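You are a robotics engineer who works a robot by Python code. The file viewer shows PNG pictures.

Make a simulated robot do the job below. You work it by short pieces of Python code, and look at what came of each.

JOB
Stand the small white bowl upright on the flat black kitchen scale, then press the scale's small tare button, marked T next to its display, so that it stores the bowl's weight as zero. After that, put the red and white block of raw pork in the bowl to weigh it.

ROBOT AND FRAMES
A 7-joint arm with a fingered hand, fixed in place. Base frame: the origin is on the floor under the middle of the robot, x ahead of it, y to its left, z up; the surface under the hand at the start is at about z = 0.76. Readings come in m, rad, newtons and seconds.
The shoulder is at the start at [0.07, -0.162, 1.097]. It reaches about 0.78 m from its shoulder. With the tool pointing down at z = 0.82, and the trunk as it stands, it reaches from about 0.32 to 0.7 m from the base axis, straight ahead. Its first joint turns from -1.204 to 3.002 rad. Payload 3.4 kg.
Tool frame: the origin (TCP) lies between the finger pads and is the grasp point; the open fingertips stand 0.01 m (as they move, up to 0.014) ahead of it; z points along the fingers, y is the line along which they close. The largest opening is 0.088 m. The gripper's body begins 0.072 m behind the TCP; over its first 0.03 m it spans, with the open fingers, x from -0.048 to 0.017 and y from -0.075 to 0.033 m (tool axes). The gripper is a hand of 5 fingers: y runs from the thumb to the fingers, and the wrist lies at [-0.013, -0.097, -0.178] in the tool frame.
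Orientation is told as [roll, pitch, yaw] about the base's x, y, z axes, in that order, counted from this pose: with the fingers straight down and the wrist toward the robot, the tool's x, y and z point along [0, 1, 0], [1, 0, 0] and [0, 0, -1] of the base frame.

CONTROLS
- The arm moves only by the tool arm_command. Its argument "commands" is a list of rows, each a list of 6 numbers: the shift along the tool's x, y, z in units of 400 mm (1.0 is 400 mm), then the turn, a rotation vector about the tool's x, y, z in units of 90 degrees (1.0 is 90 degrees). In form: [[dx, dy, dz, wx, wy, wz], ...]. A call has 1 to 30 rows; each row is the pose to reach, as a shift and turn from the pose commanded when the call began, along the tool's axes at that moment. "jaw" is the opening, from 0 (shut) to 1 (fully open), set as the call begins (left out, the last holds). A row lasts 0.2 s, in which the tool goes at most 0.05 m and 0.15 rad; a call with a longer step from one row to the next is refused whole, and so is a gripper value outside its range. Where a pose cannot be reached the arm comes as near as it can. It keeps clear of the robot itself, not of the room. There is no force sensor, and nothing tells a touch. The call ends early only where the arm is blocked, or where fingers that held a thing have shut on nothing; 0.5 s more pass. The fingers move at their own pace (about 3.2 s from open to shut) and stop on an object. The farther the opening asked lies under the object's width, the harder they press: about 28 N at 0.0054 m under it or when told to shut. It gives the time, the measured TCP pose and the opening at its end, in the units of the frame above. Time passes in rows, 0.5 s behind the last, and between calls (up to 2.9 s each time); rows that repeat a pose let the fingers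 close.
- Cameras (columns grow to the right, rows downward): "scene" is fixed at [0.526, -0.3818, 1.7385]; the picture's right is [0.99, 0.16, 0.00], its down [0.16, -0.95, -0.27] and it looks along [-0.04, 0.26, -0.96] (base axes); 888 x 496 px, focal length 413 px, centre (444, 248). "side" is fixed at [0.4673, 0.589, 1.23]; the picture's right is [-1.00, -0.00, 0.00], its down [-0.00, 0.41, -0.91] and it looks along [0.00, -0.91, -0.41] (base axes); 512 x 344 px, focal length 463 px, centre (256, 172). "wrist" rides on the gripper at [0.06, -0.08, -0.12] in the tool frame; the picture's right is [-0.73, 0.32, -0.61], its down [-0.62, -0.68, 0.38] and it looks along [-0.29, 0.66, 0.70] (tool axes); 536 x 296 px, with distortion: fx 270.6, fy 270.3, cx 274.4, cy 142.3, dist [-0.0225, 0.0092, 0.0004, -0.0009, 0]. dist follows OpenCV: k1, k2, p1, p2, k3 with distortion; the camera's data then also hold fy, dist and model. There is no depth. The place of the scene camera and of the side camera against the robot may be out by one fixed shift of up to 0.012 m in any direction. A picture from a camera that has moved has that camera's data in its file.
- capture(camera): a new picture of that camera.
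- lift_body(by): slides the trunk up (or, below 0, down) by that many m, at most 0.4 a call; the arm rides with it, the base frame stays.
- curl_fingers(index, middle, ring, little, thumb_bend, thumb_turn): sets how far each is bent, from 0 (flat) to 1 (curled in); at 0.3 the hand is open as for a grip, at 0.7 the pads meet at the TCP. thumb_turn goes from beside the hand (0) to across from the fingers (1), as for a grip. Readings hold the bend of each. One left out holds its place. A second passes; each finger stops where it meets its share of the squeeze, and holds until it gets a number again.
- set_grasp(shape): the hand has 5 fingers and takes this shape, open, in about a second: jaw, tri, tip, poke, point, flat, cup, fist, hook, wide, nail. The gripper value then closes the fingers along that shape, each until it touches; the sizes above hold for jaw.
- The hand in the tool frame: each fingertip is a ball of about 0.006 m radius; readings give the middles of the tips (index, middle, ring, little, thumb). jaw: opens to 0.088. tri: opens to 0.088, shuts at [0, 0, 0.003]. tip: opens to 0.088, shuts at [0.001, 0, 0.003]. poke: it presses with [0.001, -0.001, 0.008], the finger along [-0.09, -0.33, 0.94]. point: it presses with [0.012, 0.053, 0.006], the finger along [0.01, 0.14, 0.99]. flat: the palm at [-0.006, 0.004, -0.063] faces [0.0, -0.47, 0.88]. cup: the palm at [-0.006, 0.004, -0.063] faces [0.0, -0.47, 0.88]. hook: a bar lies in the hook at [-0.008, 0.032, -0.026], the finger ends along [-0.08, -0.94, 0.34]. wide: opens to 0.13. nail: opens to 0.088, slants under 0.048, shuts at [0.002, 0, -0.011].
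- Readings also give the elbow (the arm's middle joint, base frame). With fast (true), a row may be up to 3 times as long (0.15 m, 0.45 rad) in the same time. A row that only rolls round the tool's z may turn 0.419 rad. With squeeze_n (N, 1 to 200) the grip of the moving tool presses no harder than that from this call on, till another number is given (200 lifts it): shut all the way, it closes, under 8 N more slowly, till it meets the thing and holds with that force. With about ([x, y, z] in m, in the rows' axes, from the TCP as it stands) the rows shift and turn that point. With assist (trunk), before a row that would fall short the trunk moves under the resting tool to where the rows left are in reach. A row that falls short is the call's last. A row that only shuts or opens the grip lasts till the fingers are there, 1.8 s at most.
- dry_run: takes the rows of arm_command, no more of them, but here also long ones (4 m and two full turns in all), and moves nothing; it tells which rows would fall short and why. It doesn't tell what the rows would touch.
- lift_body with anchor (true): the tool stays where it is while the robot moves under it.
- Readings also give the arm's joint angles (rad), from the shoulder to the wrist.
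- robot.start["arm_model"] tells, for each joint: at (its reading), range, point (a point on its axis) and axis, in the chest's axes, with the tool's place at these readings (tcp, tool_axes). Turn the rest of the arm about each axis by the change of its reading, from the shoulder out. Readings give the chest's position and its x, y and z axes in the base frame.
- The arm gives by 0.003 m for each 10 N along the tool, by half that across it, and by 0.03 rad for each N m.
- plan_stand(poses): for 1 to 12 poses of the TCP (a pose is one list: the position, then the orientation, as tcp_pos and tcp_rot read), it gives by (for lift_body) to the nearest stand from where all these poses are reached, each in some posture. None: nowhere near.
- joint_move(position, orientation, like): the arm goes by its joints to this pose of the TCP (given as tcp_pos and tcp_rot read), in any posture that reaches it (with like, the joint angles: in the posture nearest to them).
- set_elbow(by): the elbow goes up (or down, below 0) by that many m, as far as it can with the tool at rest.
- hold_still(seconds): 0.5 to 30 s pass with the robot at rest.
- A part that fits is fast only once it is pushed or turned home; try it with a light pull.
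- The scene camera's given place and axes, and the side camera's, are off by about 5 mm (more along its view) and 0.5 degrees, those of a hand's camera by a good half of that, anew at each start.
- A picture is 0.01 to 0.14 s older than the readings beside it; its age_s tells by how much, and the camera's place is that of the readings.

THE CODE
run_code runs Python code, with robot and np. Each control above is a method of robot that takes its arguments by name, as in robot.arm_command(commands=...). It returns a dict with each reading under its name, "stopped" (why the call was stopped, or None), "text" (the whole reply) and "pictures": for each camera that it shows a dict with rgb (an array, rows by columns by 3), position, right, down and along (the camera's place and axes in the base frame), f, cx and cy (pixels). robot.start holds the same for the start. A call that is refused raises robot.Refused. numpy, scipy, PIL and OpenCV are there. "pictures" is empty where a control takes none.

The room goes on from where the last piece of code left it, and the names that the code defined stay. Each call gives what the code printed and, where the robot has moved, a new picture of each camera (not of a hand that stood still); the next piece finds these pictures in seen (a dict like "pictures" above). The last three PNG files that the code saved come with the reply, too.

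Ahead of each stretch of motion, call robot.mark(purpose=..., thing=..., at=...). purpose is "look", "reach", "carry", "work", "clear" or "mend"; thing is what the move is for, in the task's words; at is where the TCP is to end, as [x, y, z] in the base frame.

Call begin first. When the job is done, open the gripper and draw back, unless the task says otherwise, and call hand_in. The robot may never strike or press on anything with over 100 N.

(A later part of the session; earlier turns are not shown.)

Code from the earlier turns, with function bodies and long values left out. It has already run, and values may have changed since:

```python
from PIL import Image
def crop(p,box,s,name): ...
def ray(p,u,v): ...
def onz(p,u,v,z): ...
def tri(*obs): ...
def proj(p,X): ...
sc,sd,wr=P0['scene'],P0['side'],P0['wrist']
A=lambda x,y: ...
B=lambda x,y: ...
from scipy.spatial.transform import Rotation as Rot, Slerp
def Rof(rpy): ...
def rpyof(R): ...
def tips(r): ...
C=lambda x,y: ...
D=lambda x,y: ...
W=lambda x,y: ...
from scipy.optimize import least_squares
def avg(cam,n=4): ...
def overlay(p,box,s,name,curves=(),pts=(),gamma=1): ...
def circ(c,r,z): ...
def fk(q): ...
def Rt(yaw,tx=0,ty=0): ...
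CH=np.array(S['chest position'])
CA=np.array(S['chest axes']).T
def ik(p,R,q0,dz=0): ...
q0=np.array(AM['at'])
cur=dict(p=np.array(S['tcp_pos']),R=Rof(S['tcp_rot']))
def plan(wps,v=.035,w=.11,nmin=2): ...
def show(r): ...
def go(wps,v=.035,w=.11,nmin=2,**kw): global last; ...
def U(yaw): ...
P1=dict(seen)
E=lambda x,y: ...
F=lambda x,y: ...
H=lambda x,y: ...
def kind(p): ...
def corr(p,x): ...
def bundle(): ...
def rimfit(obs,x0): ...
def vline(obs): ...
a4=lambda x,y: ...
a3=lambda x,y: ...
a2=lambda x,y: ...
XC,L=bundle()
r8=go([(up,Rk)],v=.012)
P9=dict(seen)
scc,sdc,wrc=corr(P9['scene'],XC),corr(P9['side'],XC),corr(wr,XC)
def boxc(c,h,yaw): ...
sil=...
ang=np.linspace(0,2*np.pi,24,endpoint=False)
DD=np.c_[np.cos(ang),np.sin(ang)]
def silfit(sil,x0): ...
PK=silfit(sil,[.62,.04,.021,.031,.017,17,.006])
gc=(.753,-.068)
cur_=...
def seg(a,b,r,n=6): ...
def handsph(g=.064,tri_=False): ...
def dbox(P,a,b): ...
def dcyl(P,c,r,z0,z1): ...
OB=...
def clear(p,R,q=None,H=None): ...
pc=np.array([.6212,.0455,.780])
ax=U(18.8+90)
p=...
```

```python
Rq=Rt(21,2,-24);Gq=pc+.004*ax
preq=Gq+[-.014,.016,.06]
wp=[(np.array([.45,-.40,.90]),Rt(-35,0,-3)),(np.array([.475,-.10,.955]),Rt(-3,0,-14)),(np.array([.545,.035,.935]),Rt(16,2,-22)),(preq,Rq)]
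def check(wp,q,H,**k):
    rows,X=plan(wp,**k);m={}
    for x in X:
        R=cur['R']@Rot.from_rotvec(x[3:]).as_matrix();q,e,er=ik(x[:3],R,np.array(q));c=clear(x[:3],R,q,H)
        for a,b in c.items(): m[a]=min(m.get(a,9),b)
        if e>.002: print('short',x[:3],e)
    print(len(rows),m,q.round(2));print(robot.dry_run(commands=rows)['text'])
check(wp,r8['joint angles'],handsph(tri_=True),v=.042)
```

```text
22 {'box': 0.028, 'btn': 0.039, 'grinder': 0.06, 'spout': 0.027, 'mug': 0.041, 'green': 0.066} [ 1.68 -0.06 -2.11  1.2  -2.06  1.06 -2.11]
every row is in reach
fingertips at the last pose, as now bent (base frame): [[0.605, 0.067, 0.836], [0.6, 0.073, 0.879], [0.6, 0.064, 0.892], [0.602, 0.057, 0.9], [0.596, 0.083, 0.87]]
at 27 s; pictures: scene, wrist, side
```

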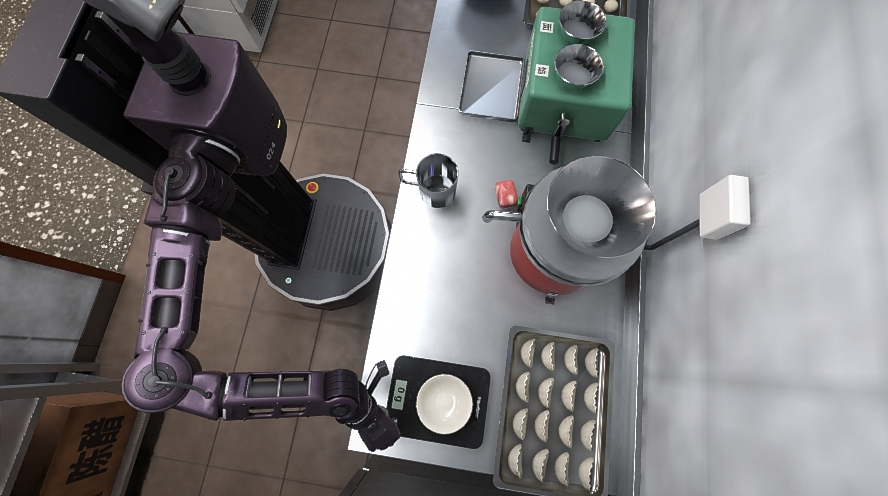

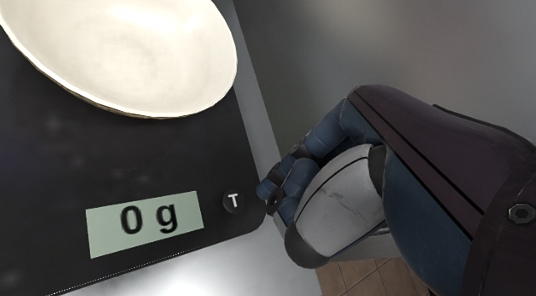

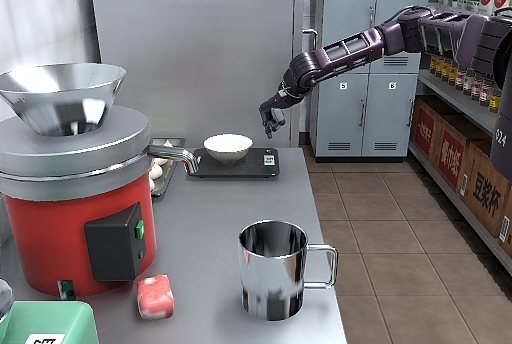

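```python
robot.mark(purpose='reach',thing='block of raw pork',at=Gq.tolist())
r=robot.set_grasp(shape='tri');print(r['fingertips'])
r10=go(wp,v=.042,jaw=.74)
```

```text
[[0.0068, 0.0465, 0.004], [-0.0085, 0.0443, 0.0038], [-0.0208, -0.0052, -0.0471], [-0.0302, -0.0074, -0.0528], [0.0, -0.048, 0.0022]]
rows 22 err [-0.0015 -0.0005  0.0006] [-0.002 -0.001 -0.003]
stopped None
t 33.7
tcp_pos [0.6044, 0.0648, 0.8406]
tcp_rot [-0.421, 0.035, 0.363]
finger_gap 0.0645
bend [0.4, 0.41, 0.95, 0.96, 0.41, 0.98]
fingertips [[0.0073, 0.0382, 0.0045], [-0.0064, 0.0376, 0.003], [-0.0208, -0.0052, -0.0471], [-0.0302, -0.0074, -0.0528], [0.0004, -0.0398, 0.0022]]
joint angles [1.606, -0.021, -1.96, 1.206, -2.171, 1.161, -2.162]
elbow [0.3796, -0.1285, 1.0971]
chest position [0.0009, -0.001, 1.0967]
at 34 s; pictures: scene, wrist, side
```

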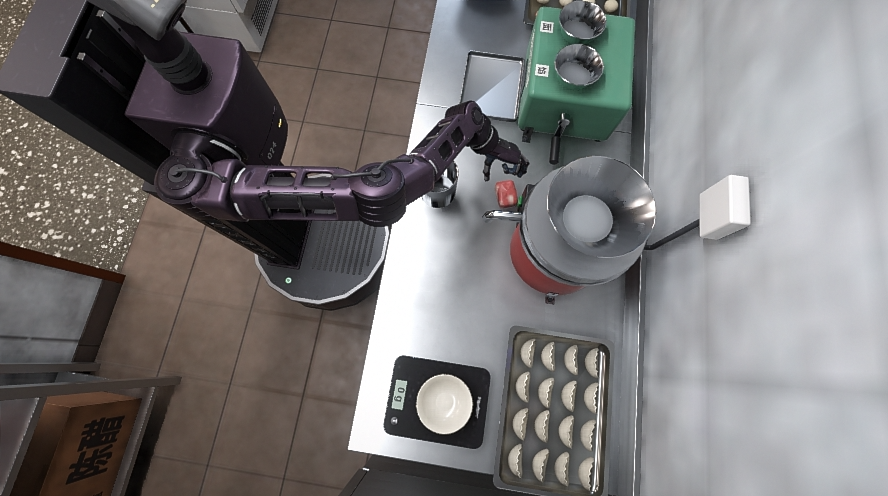

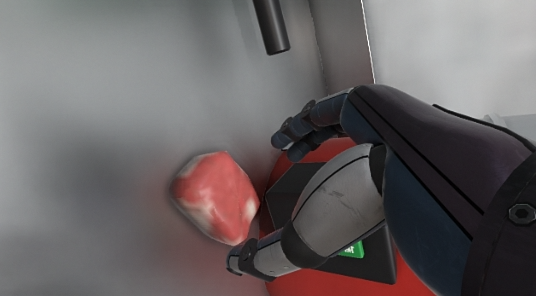

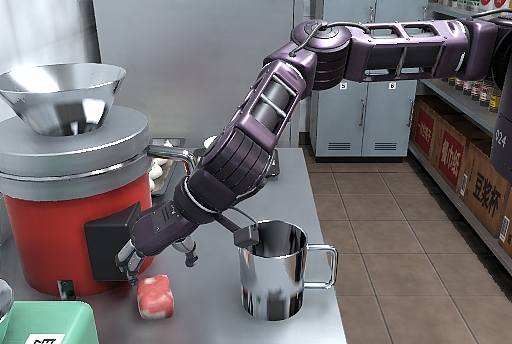

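```python
P10=dict(seen);w10=corr(P10['wrist'],XC)
sil2=sil+[(w10,[(168,190),(176,174),(195,156),(225,151),(246,174),(259,202),(249,235),(236,246),(208,236),(176,205)])]
PK=silfit(sil2,PK)
tg=Gq+np.array(r10['fingertips'])@Rq.T;print(tg.round(3))
cv_=[boxc([PK[0],PK[1],.76+PK[4]],PK[2:5],PK[5]),boxc([.685,-.01,.843],[.03,.036,.047],0)]
overlay(w10,(140,90,420,296),4,'a.png',cv_,tg[[0,1,4]])
Hs=handsph(tri_=True);Pn=np.array(r10['tcp_pos'])+Hs[:,:3]@Rq.T
overlay(corr(P10['side'],XC),(80,130,340,330),4,'b.png',cv_,Pn)
overlay(corr(P10['scene'],XC),(420,90,560,230),7,'c.png',cv_,Pn)
check([(Gq+[-.002,.007,.028],Rq),(Gq,Rq)],r10['joint angles'],Hs,v=.014)
```

```text
[6.21400e-01 4.54000e-02 2.23000e-02 3.33000e-02 1.73000e-02 1.92968e+01
 7.90000e-03] 1.1967087217984884
[[0.654 0.067 0.772]
 [0.658 0.056 0.779]
 [0.617 0.048 0.832]
 [0.617 0.042 0.841]
 [0.583 0.035 0.779]]
6 {'box': 0.007, 'btn': 0.025, 'grinder': 0.039, 'spout': 0.076, 'mug': 0.031, 'green': 0.062} [ 1.48 -0.03 -2.01  1.06 -2.24  1.03 -2.18]
every row is in reach
fingertips at the last pose, as now bent (base frame): [[0.652, 0.068, 0.772], [0.656, 0.056, 0.779], [0.614, 0.048, 0.832], [0.616, 0.041, 0.84], [0.581, 0.034, 0.78]]
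at 34 s; pictures: scene, wrist, side, a.png, b.png, c.png
```

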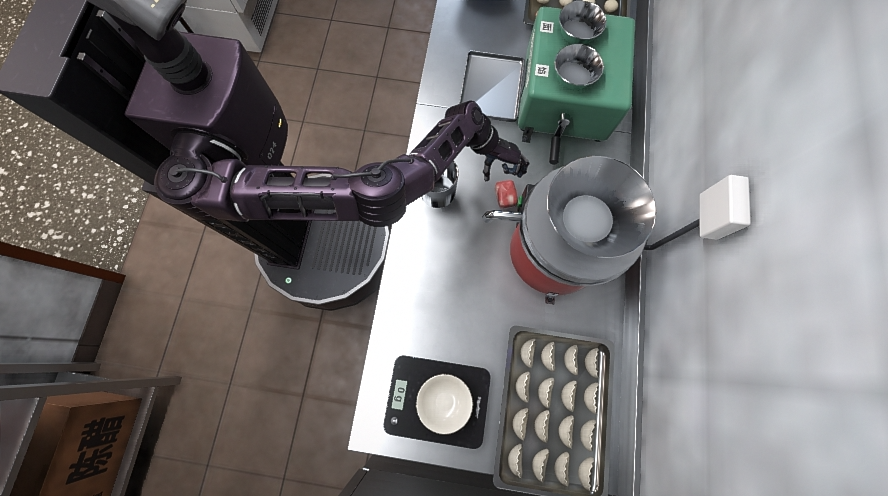

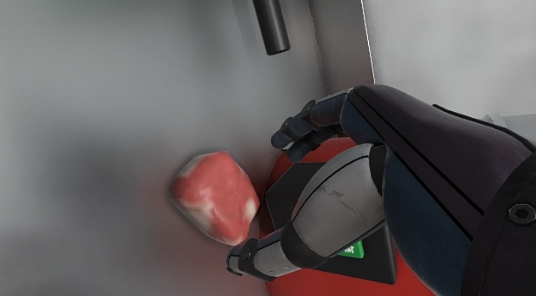

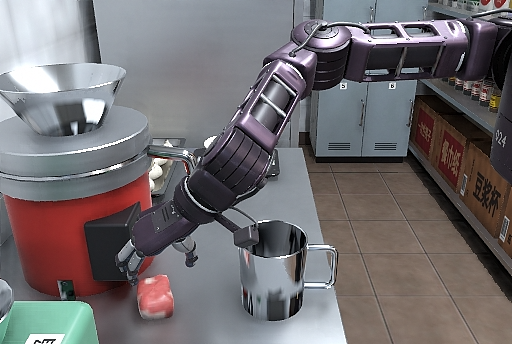

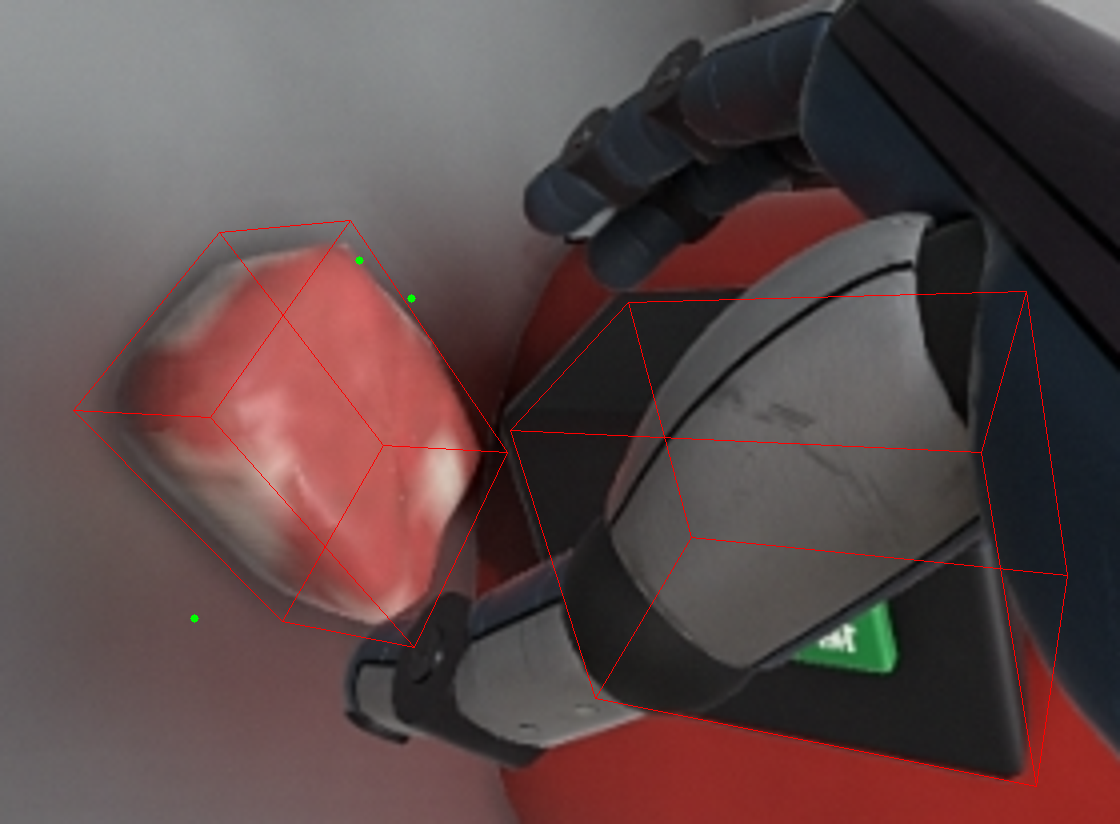

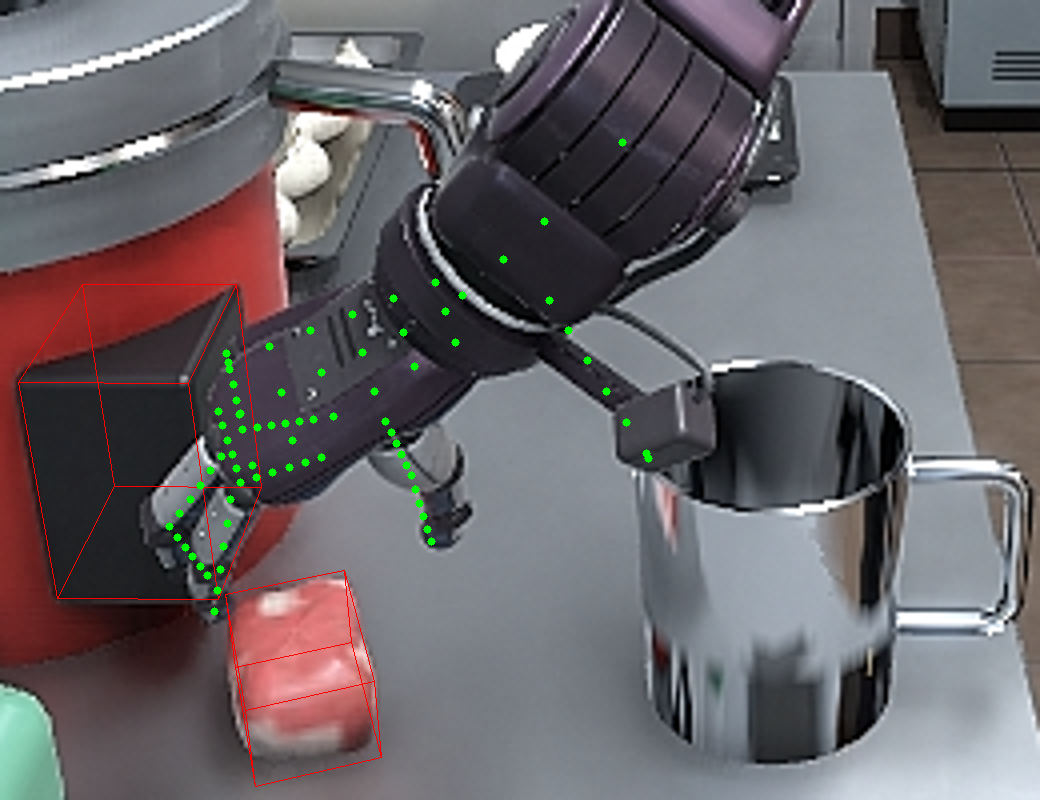

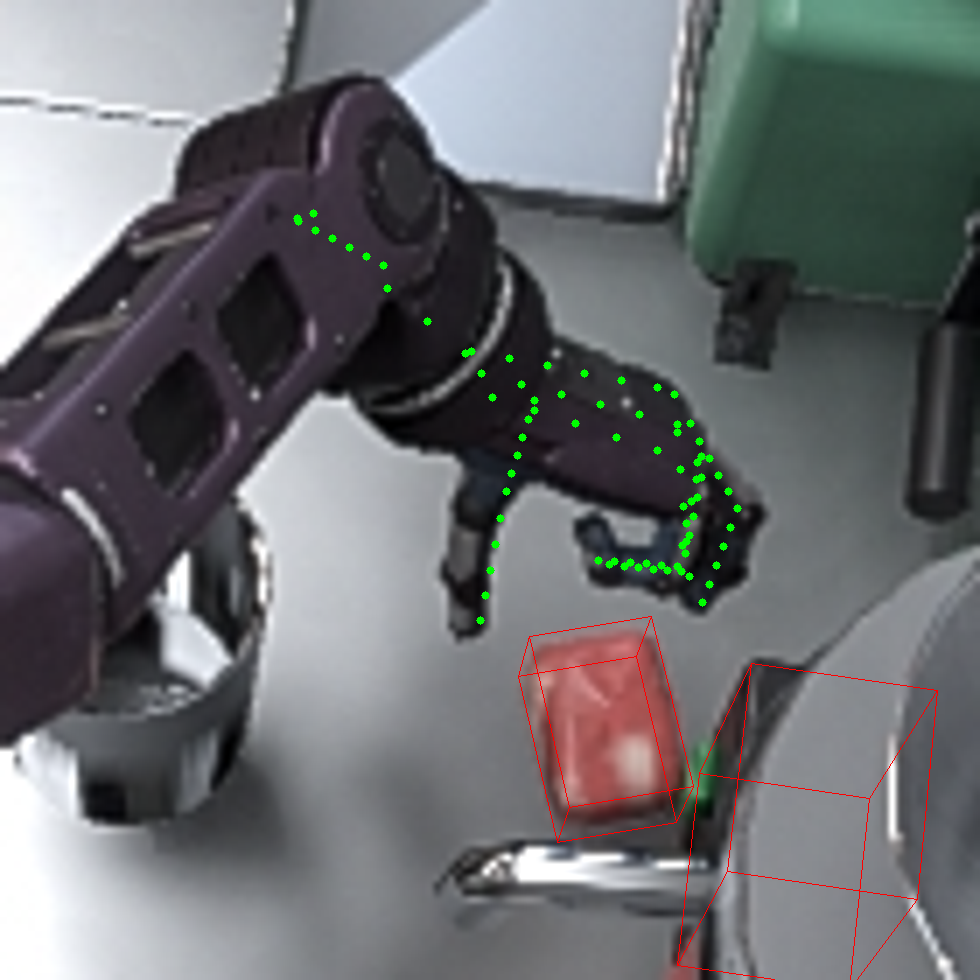

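```python
Gq=Gq+[.0005,.002,.0005]
robot.mark(purpose='reach',thing='block of raw pork',at=Gq.tolist())
r=go([(Gq+[-.002,.007,.028],Rq),(Gq,Rq)],v=.014)
if not r['stopped']:
    r11=robot.arm_command(commands=[[0]*6],jaw=0,squeeze_n=12);show(r11);print(tips(r11).round(3))
```

```text
rows 6 err [-0.002  -0.0001  0.0002] [-0.002 -0.001 -0.003]
stopped None
t 35.3
tcp_pos [0.6184, 0.0512, 0.7807]
tcp_rot [-0.421, 0.035, 0.363]
finger_gap 0.0645
bend [0.4, 0.41, 0.95, 0.96, 0.41, 0.98]
fingertips [[0.0073, 0.0382, 0.0045], [-0.0064, 0.0376, 0.003], [-0.0208, -0.0052, -0.0471], [-0.0302, -0.0074, -0.0528], [0.0004, -0.0398, 0.0022]]
joint angles [1.447, -0.033, -1.951, 1.051, -2.288, 1.07, -2.203]
elbow [0.3724, -0.1249, 1.0459]
chest position [0.0009, -0.0009, 1.0968]
stopped None
t 37.0
tcp_pos [0.6182, 0.0509, 0.7804]
tcp_rot [-0.421, 0.035, 0.363]
finger_gap 0.041
bend [0.5, 0.5, 0.98, 0.99, 0.52, 1.0]
fingertips [[0.0071, 0.0284, 0.0027], [-0.0071, 0.0277, 0.0033], [-0.0207, -0.006, -0.0498], [-0.0298, -0.0076, -0.0554], [-0.0006, -0.0261, 0.0021]]
joint angles [1.447, -0.031, -1.951, 1.052, -2.288, 1.07, -2.203]
elbow [0.3724, -0.1249, 1.0459]
chest position [0.0009, -0.0009, 1.0968]
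[[0.643 0.066 0.774]
 [0.647 0.053 0.779]
 [0.614 0.051 0.834]
 [0.615 0.045 0.843]
 [0.594 0.04  0.78 ]]
at 37 s; pictures: scene, wrist, side
```

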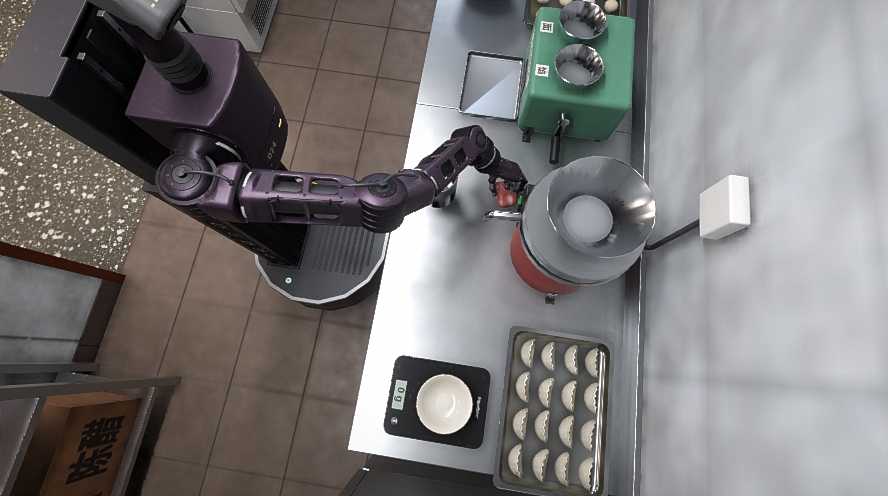

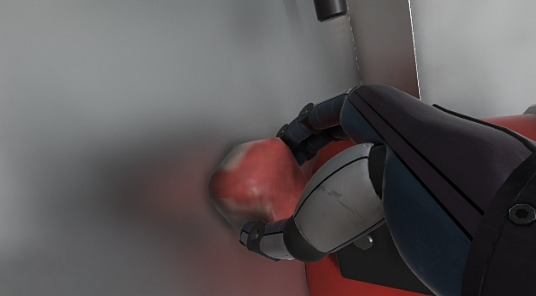

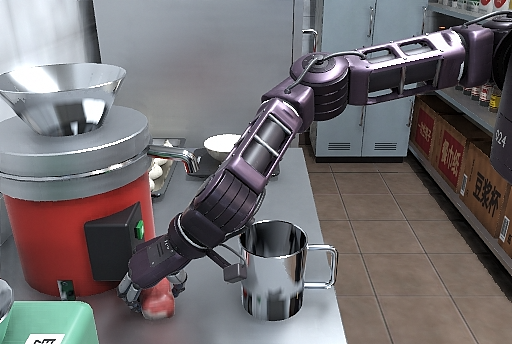

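```python
yb=-30;Rd=Rt(yb,2,-24);BW=np.array([.545,-.466,.8075])
Pd=BW+.006*U(yb+90)
robot.mark(purpose='carry',thing='block of raw pork',at=Pd.tolist())
r12=go([(Gq+[-.003,.006,.028],Rq),(preq+[-.002,0,.005],Rq)],v=.016)
```

```text
rows 6 err [-0.0017  0.0004 -0.    ] [ 0.002  0.001 -0.004]
stopped None
t 38.7
tcp_pos [0.6022, 0.0657, 0.845]
tcp_rot [-0.417, 0.035, 0.363]
finger_gap 0.0394
bend [0.51, 0.51, 1.0, 1.0, 0.53, 1.0]
fingertips [[0.0084, 0.0264, 0.003], [-0.0066, 0.0272, 0.0034], [-0.0216, -0.0048, -0.0533], [-0.0307, -0.0066, -0.0579], [0.0002, -0.026, 0.0031]]
joint angles [1.583, -0.005, -1.899, 1.222, -2.21, 1.206, -2.183]
elbow [0.38, -0.1325, 1.0918]
chest position [0.0011, -0.0009, 1.0968]
at 39 s; pictures: scene, wrist, side
```

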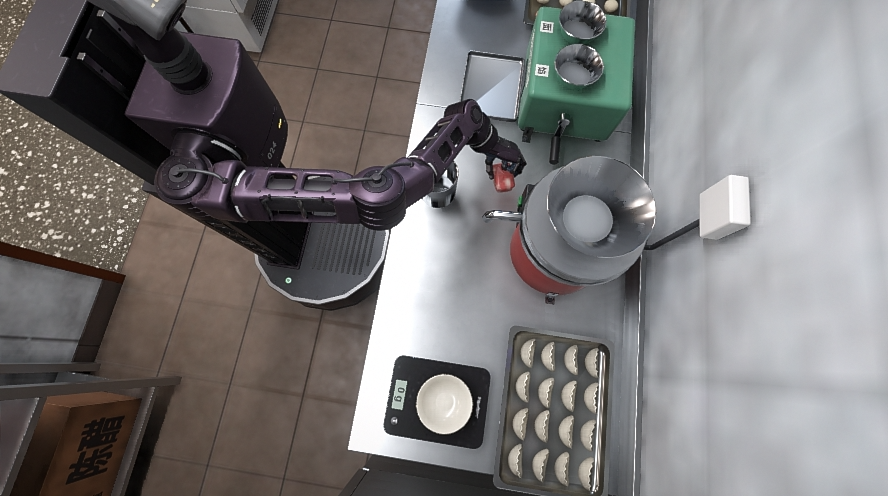

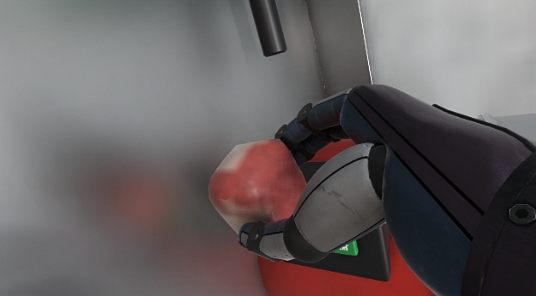

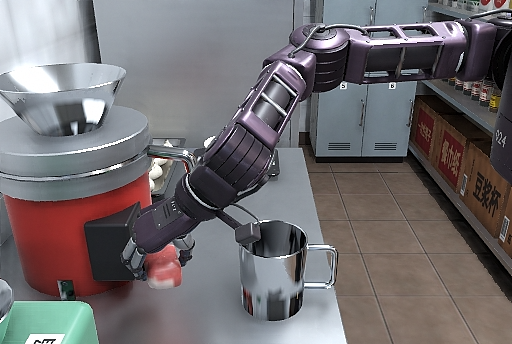

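```python
P12=dict(seen)
rc=[circ(BW,.0587,.824)]
overlay(corr(P9['wrist'],XC),(0,0,300,160),4,'a.png',rc)
overlay(corr(P12['scene'],XC),(375,345,500,460),7,'b.png',rc)
overlay(P12['side'],(80,170,260,330),5,'c.png')
pk=np.array([np.r_[Rq.T@(v-Gq),.008] for v in boxc([PK[0],PK[1],.76+PK[4]],PK[2:5]-.006,PK[5])])
HP=np.r_[handsph(.042,True),pk]
wp=[(np.array([.55,.045,.935]),Rt(17,2,-24)),(np.array([.483,-.09,.952]),Rt(3,2,-24)),(np.array([.505,-.30,.925]),Rt(-18,2,-24)),(Pd+[-.003,.012,.075],Rt(-29,2,-24)),(Pd+[0,0,.035],Rd)]
check(wp,r12['joint angles'],HP,v=.036)
```

```text
24 {'box': 0.022, 'btn': 0.025, 'grinder': 0.053, 'spout': 0.035, 'mug': 0.045, 'green': 0.078} [ 1.87  0.92 -2.41  1.35 -2.07  1.01 -2.05]
every row is in reach
fingertips at the last pose, as now bent (base frame): [[0.573, -0.468, 0.836], [0.566, -0.48, 0.843], [0.546, -0.456, 0.901], [0.541, -0.462, 0.909], [0.523, -0.448, 0.842]]
at 39 s; pictures: scene, wrist, side, a.png, b.png, c.png
```

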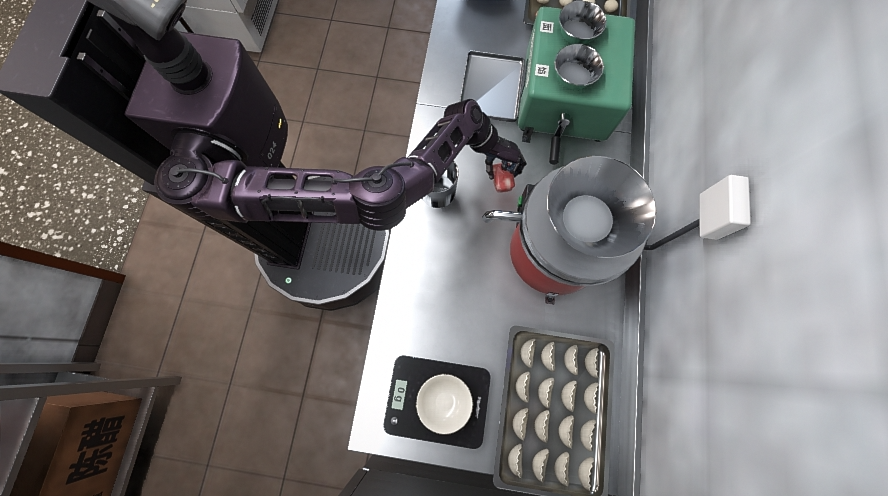

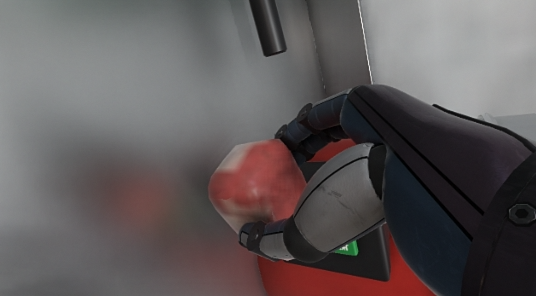

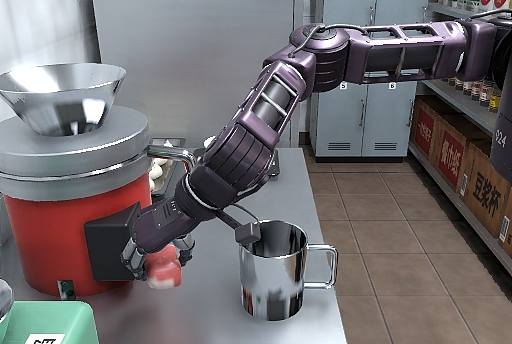

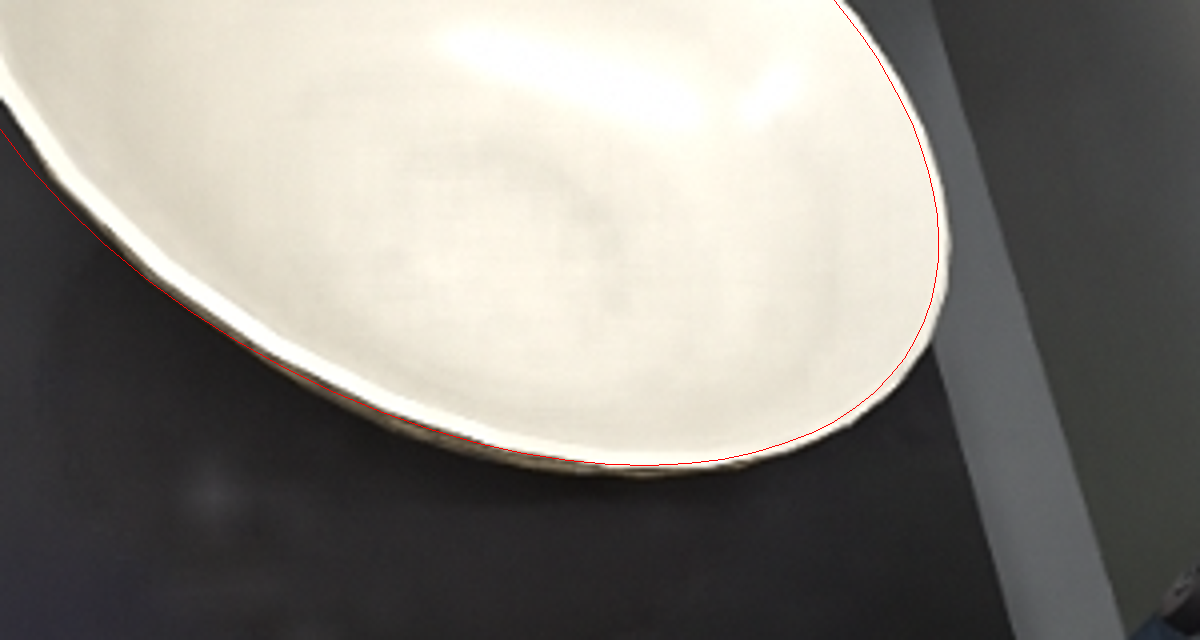

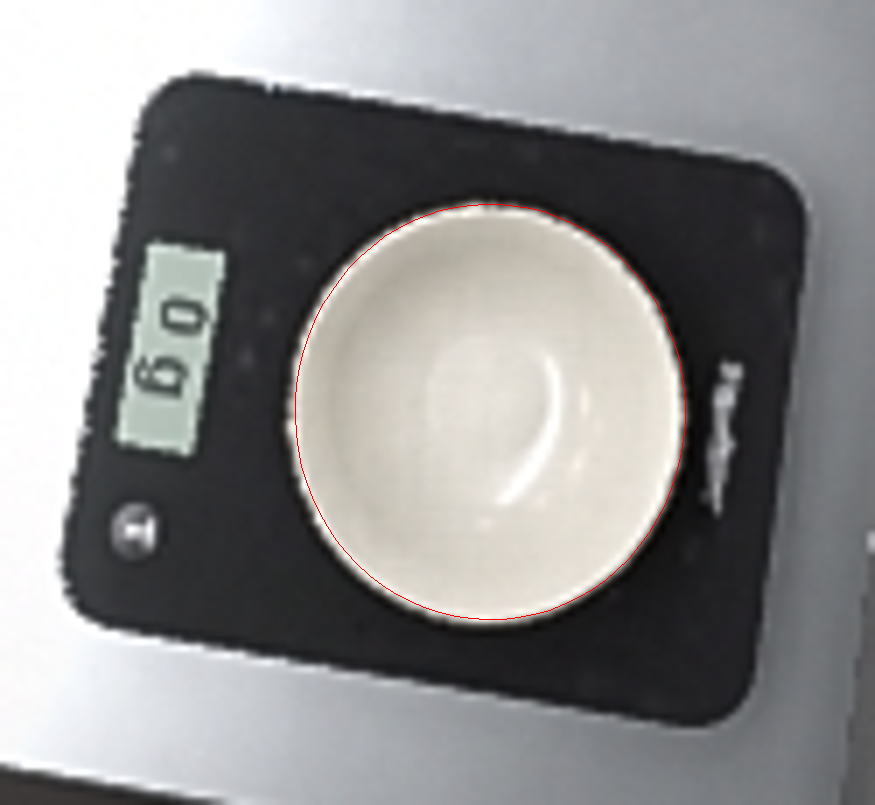

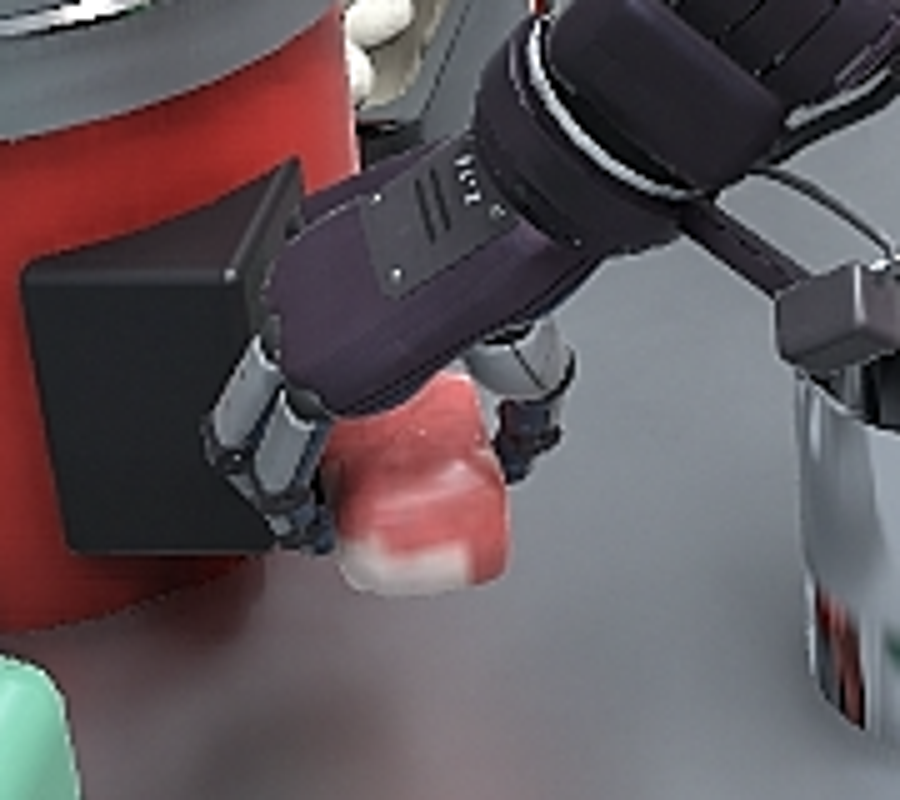

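```python
Pd=np.array([.545,-.467,.8135])+.006*U(yb+90)
robot.mark(purpose='carry',thing='block of raw pork',at=Pd.tolist())
wp=wp[:3]+[(Pd+[-.002,.008,.065],Rt(-29.5,2,-24)),(Pd+[0,0,.02],Rd)]
r=go(wp,v=.036)
if not r['stopped'] and r['finger_gap']>.035:
    r13=go([(Pd,Rd)],v=.007)
p=robot.capture(camera='scene')['pictures']['scene'];overlay(p,(375,345,500,460),7,'a.png')
p=robot.capture(camera='side')['pictures']['side'];overlay(p,(180,90,300,190),8,'b.png')
```

```text
rows 24 err [-0.0004 -0.0001  0.0022] [ 0.002  0.005 -0.002]
stopped None
t 44.5
tcp_pos [0.5476, -0.4619, 0.8357]
tcp_rot [-0.42, 0.04, -0.526]
finger_gap 0.0395
bend [0.51, 0.52, 1.0, 1.0, 0.54, 1.0]
fingertips [[0.007, 0.0271, 0.0036], [-0.0081, 0.0272, 0.0033], [-0.021, -0.0044, -0.0554], [-0.0322, -0.0046, -0.0588], [0.0002, -0.026, 0.0031]]
joint angles [1.728, 0.986, -2.157, 1.354, -2.175, 1.112, -2.107]
elbow [0.2608, -0.406, 1.1135]
chest position [0.0005, -0.0019, 1.0952]
rows 4 err [-0.0008  0.0001  0.0022] [ 0.001  0.003 -0.004]
stopped None
t 45.7
tcp_pos [0.5472, -0.4617, 0.8157]
tcp_rot [-0.42, 0.038, -0.528]
finger_gap 0.0398
bend [0.51, 0.52, 1.0, 1.0, 0.54, 1.0]
fingertips [[0.007, 0.0271, 0.0036], [-0.0081, 0.0272, 0.0033], [-0.021, -0.0044, -0.0554], [-0.0322, -0.0046, -0.0588], [0.0002, -0.026, 0.0031]]
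joint angles [1.677, 0.967, -2.161, 1.326, -2.194, 1.077, -2.073]
elbow [0.2642, -0.4039, 1.0984]
chest position [0.0006, -0.0018, 1.0952]
at 46 s; pictures: scene, wrist, side, a.png, b.png
```

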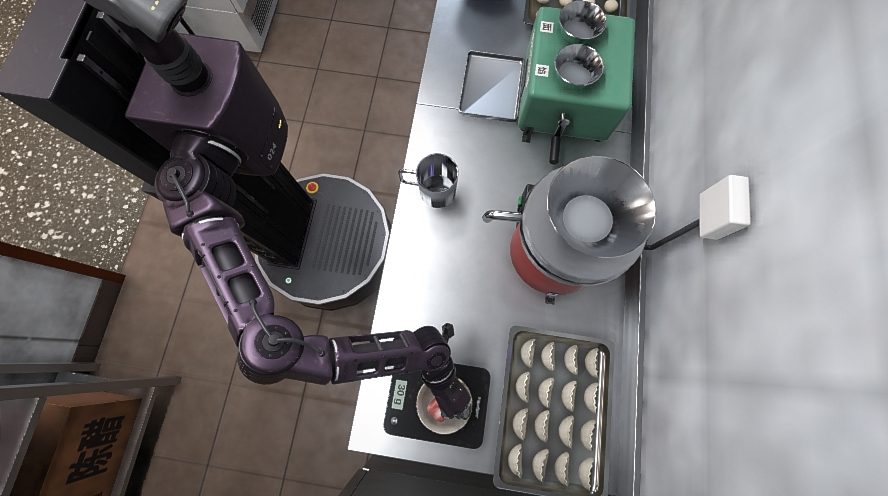

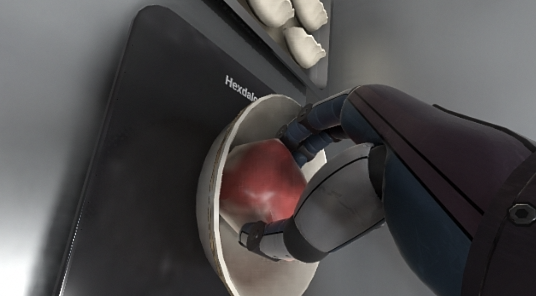

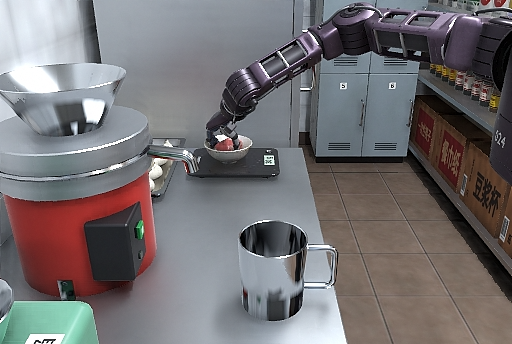

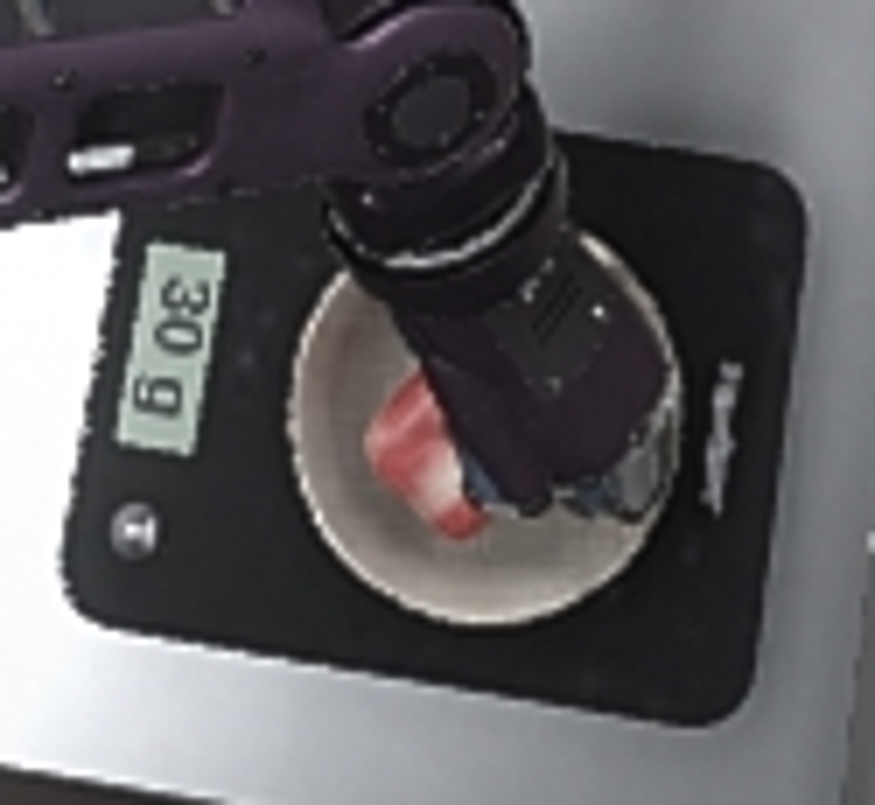

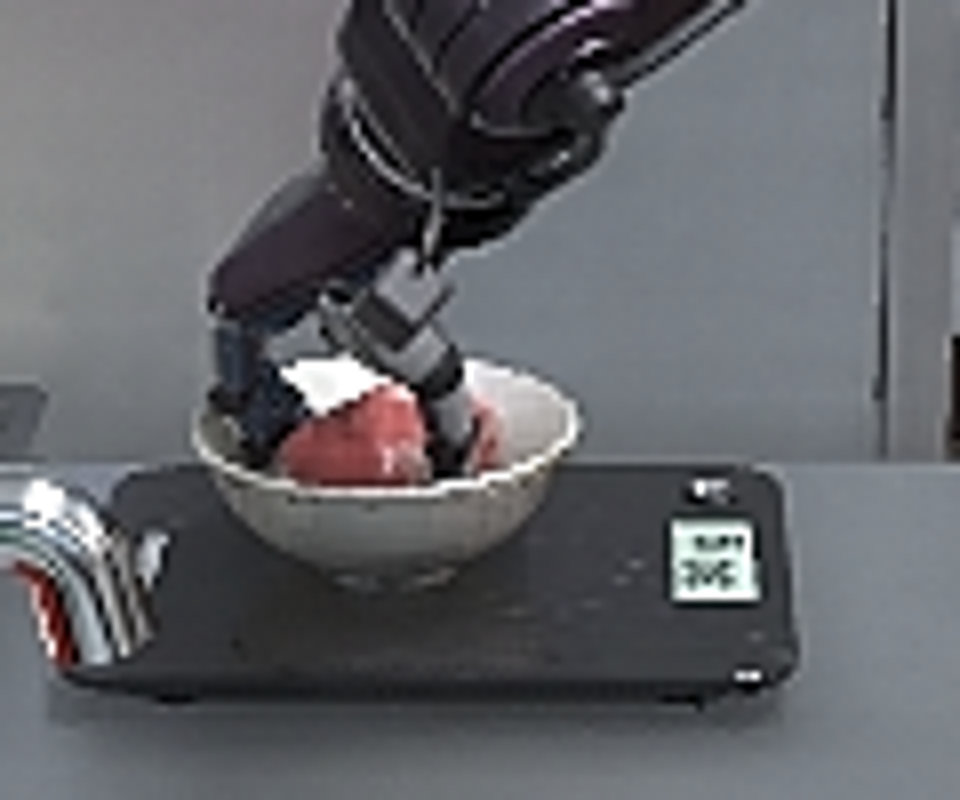

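```python
end=np.array([.49,-.36,.97])
robot.mark(purpose='clear',thing='block of raw pork',at=end.tolist())
r=robot.arm_command(commands=[[0]*6],jaw=.66);print(r['finger_gap'])
go([(Pd+[0,.003,.05],Rd)],v=.018)
r14=go([(end,Rt(-22,0,-15))],v=.035,jaw=1)
robot.hold_still(seconds=1)
p=robot.capture(camera='scene')['pictures']['scene'];overlay(p,(375,345,500,460),7,'a.png')
Image.fromarray(np.abs(p['rgb'].astype(int)-P1['scene']['rgb']).astype(np.uint8)).save('c.png')
p=robot.capture(camera='side')['pictures']['side'];overlay(p,(180,100,300,190),8,'b.png')
```

```text
0.0612
rows 4 err [-0.0021  0.0011 -0.0005] [ 0.003  0.003 -0.001]
stopped None
t 48.2
tcp_pos [0.5459, -0.4577, 0.863]
tcp_rot [-0.418, 0.039, -0.525]
finger_gap 0.0609
bend [0.43, 0.44, 0.95, 0.96, 0.42, 0.99]
fingertips [[0.0066, 0.0354, 0.0044], [-0.0065, 0.0351, 0.0028], [-0.021, -0.0056, -0.0462], [-0.0303, -0.0065, -0.0519], [0.0002, -0.036, 0.0028]]
joint angles [1.787, 1.005, -2.133, 1.395, -2.155, 1.178, -2.149]
elbow [0.2569, -0.409, 1.1226]
chest position [0.0003, -0.0017, 1.0952]
rows 6 err [-0.0005  0.0017  0.001 ] [ 0.002  0.002 -0.001]
stopped None
t 50.5
tcp_pos [0.4895, -0.3583, 0.971]
tcp_rot [-0.261, 0.003, -0.385]
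finger_gap 0.0796
bend [0.3, 0.3, 0.95, 0.96, 0.37, 0.97]
fingertips [[0.0074, 0.0491, 0.0015], [-0.007, 0.0505, 0.0028], [-0.021, -0.0056, -0.0462], [-0.0303, -0.0065, -0.0519], [-0.0004, -0.0504, 0.0009]]
joint angles [2.173, 1.175, -2.142, 1.957, -2.058, 1.412, -2.051]
elbow [0.1935, -0.438, 1.1636]
chest position [0.0015, -0.0034, 1.0964]
at 54 s; pictures: scene, wrist, side, a.png, c.png, b.png
```

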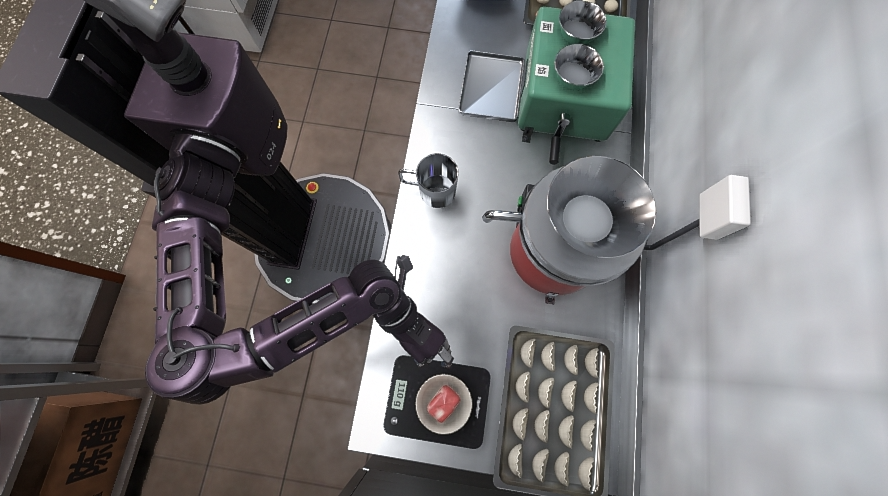

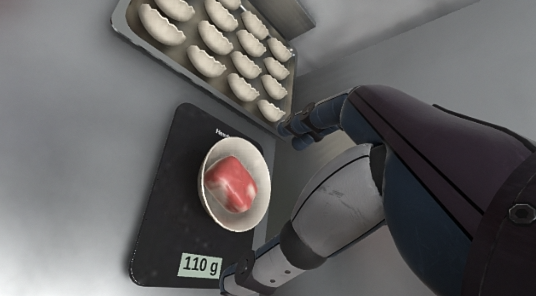

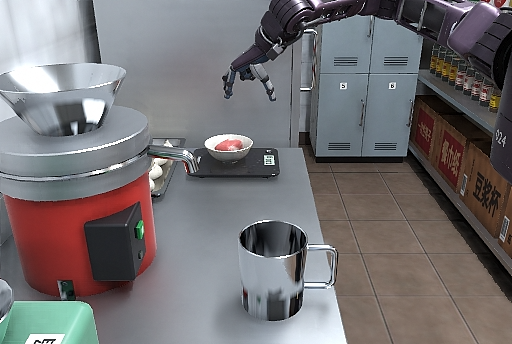

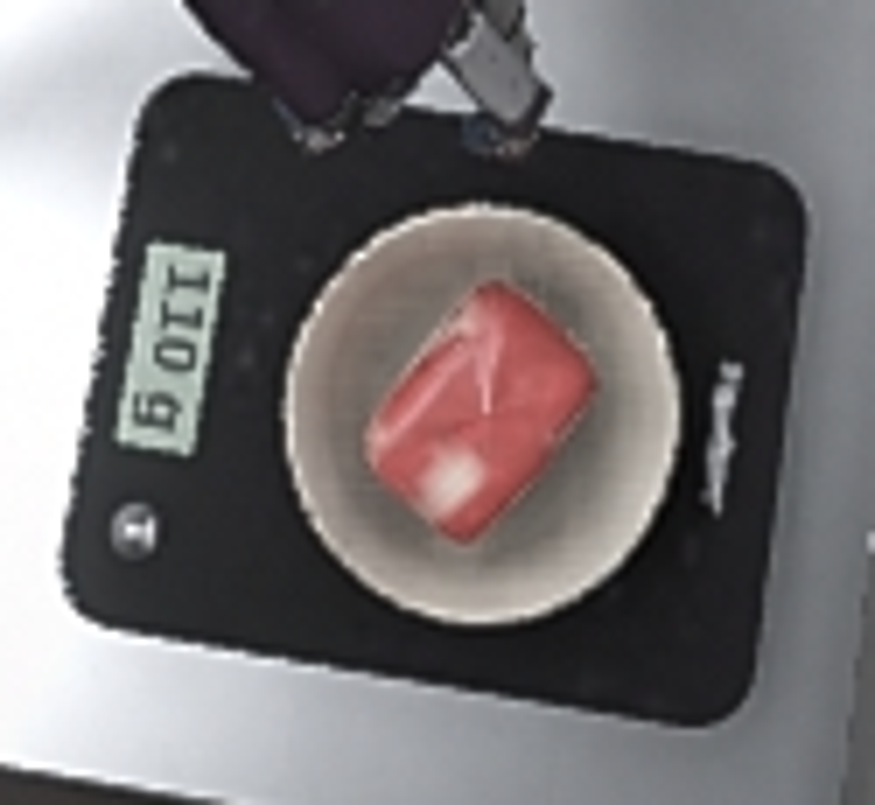

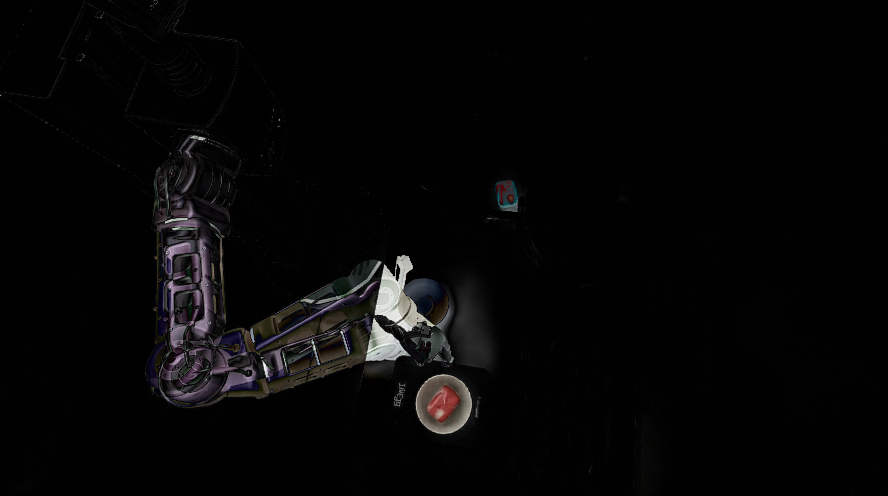

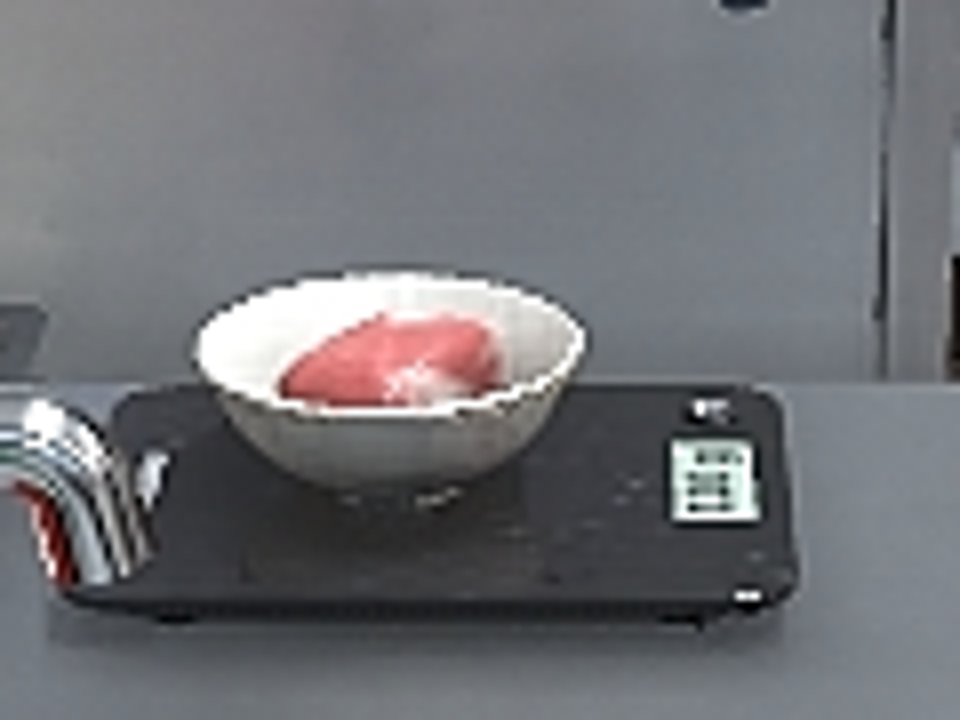

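Request:
hand_in()

```text
Handed in.
```

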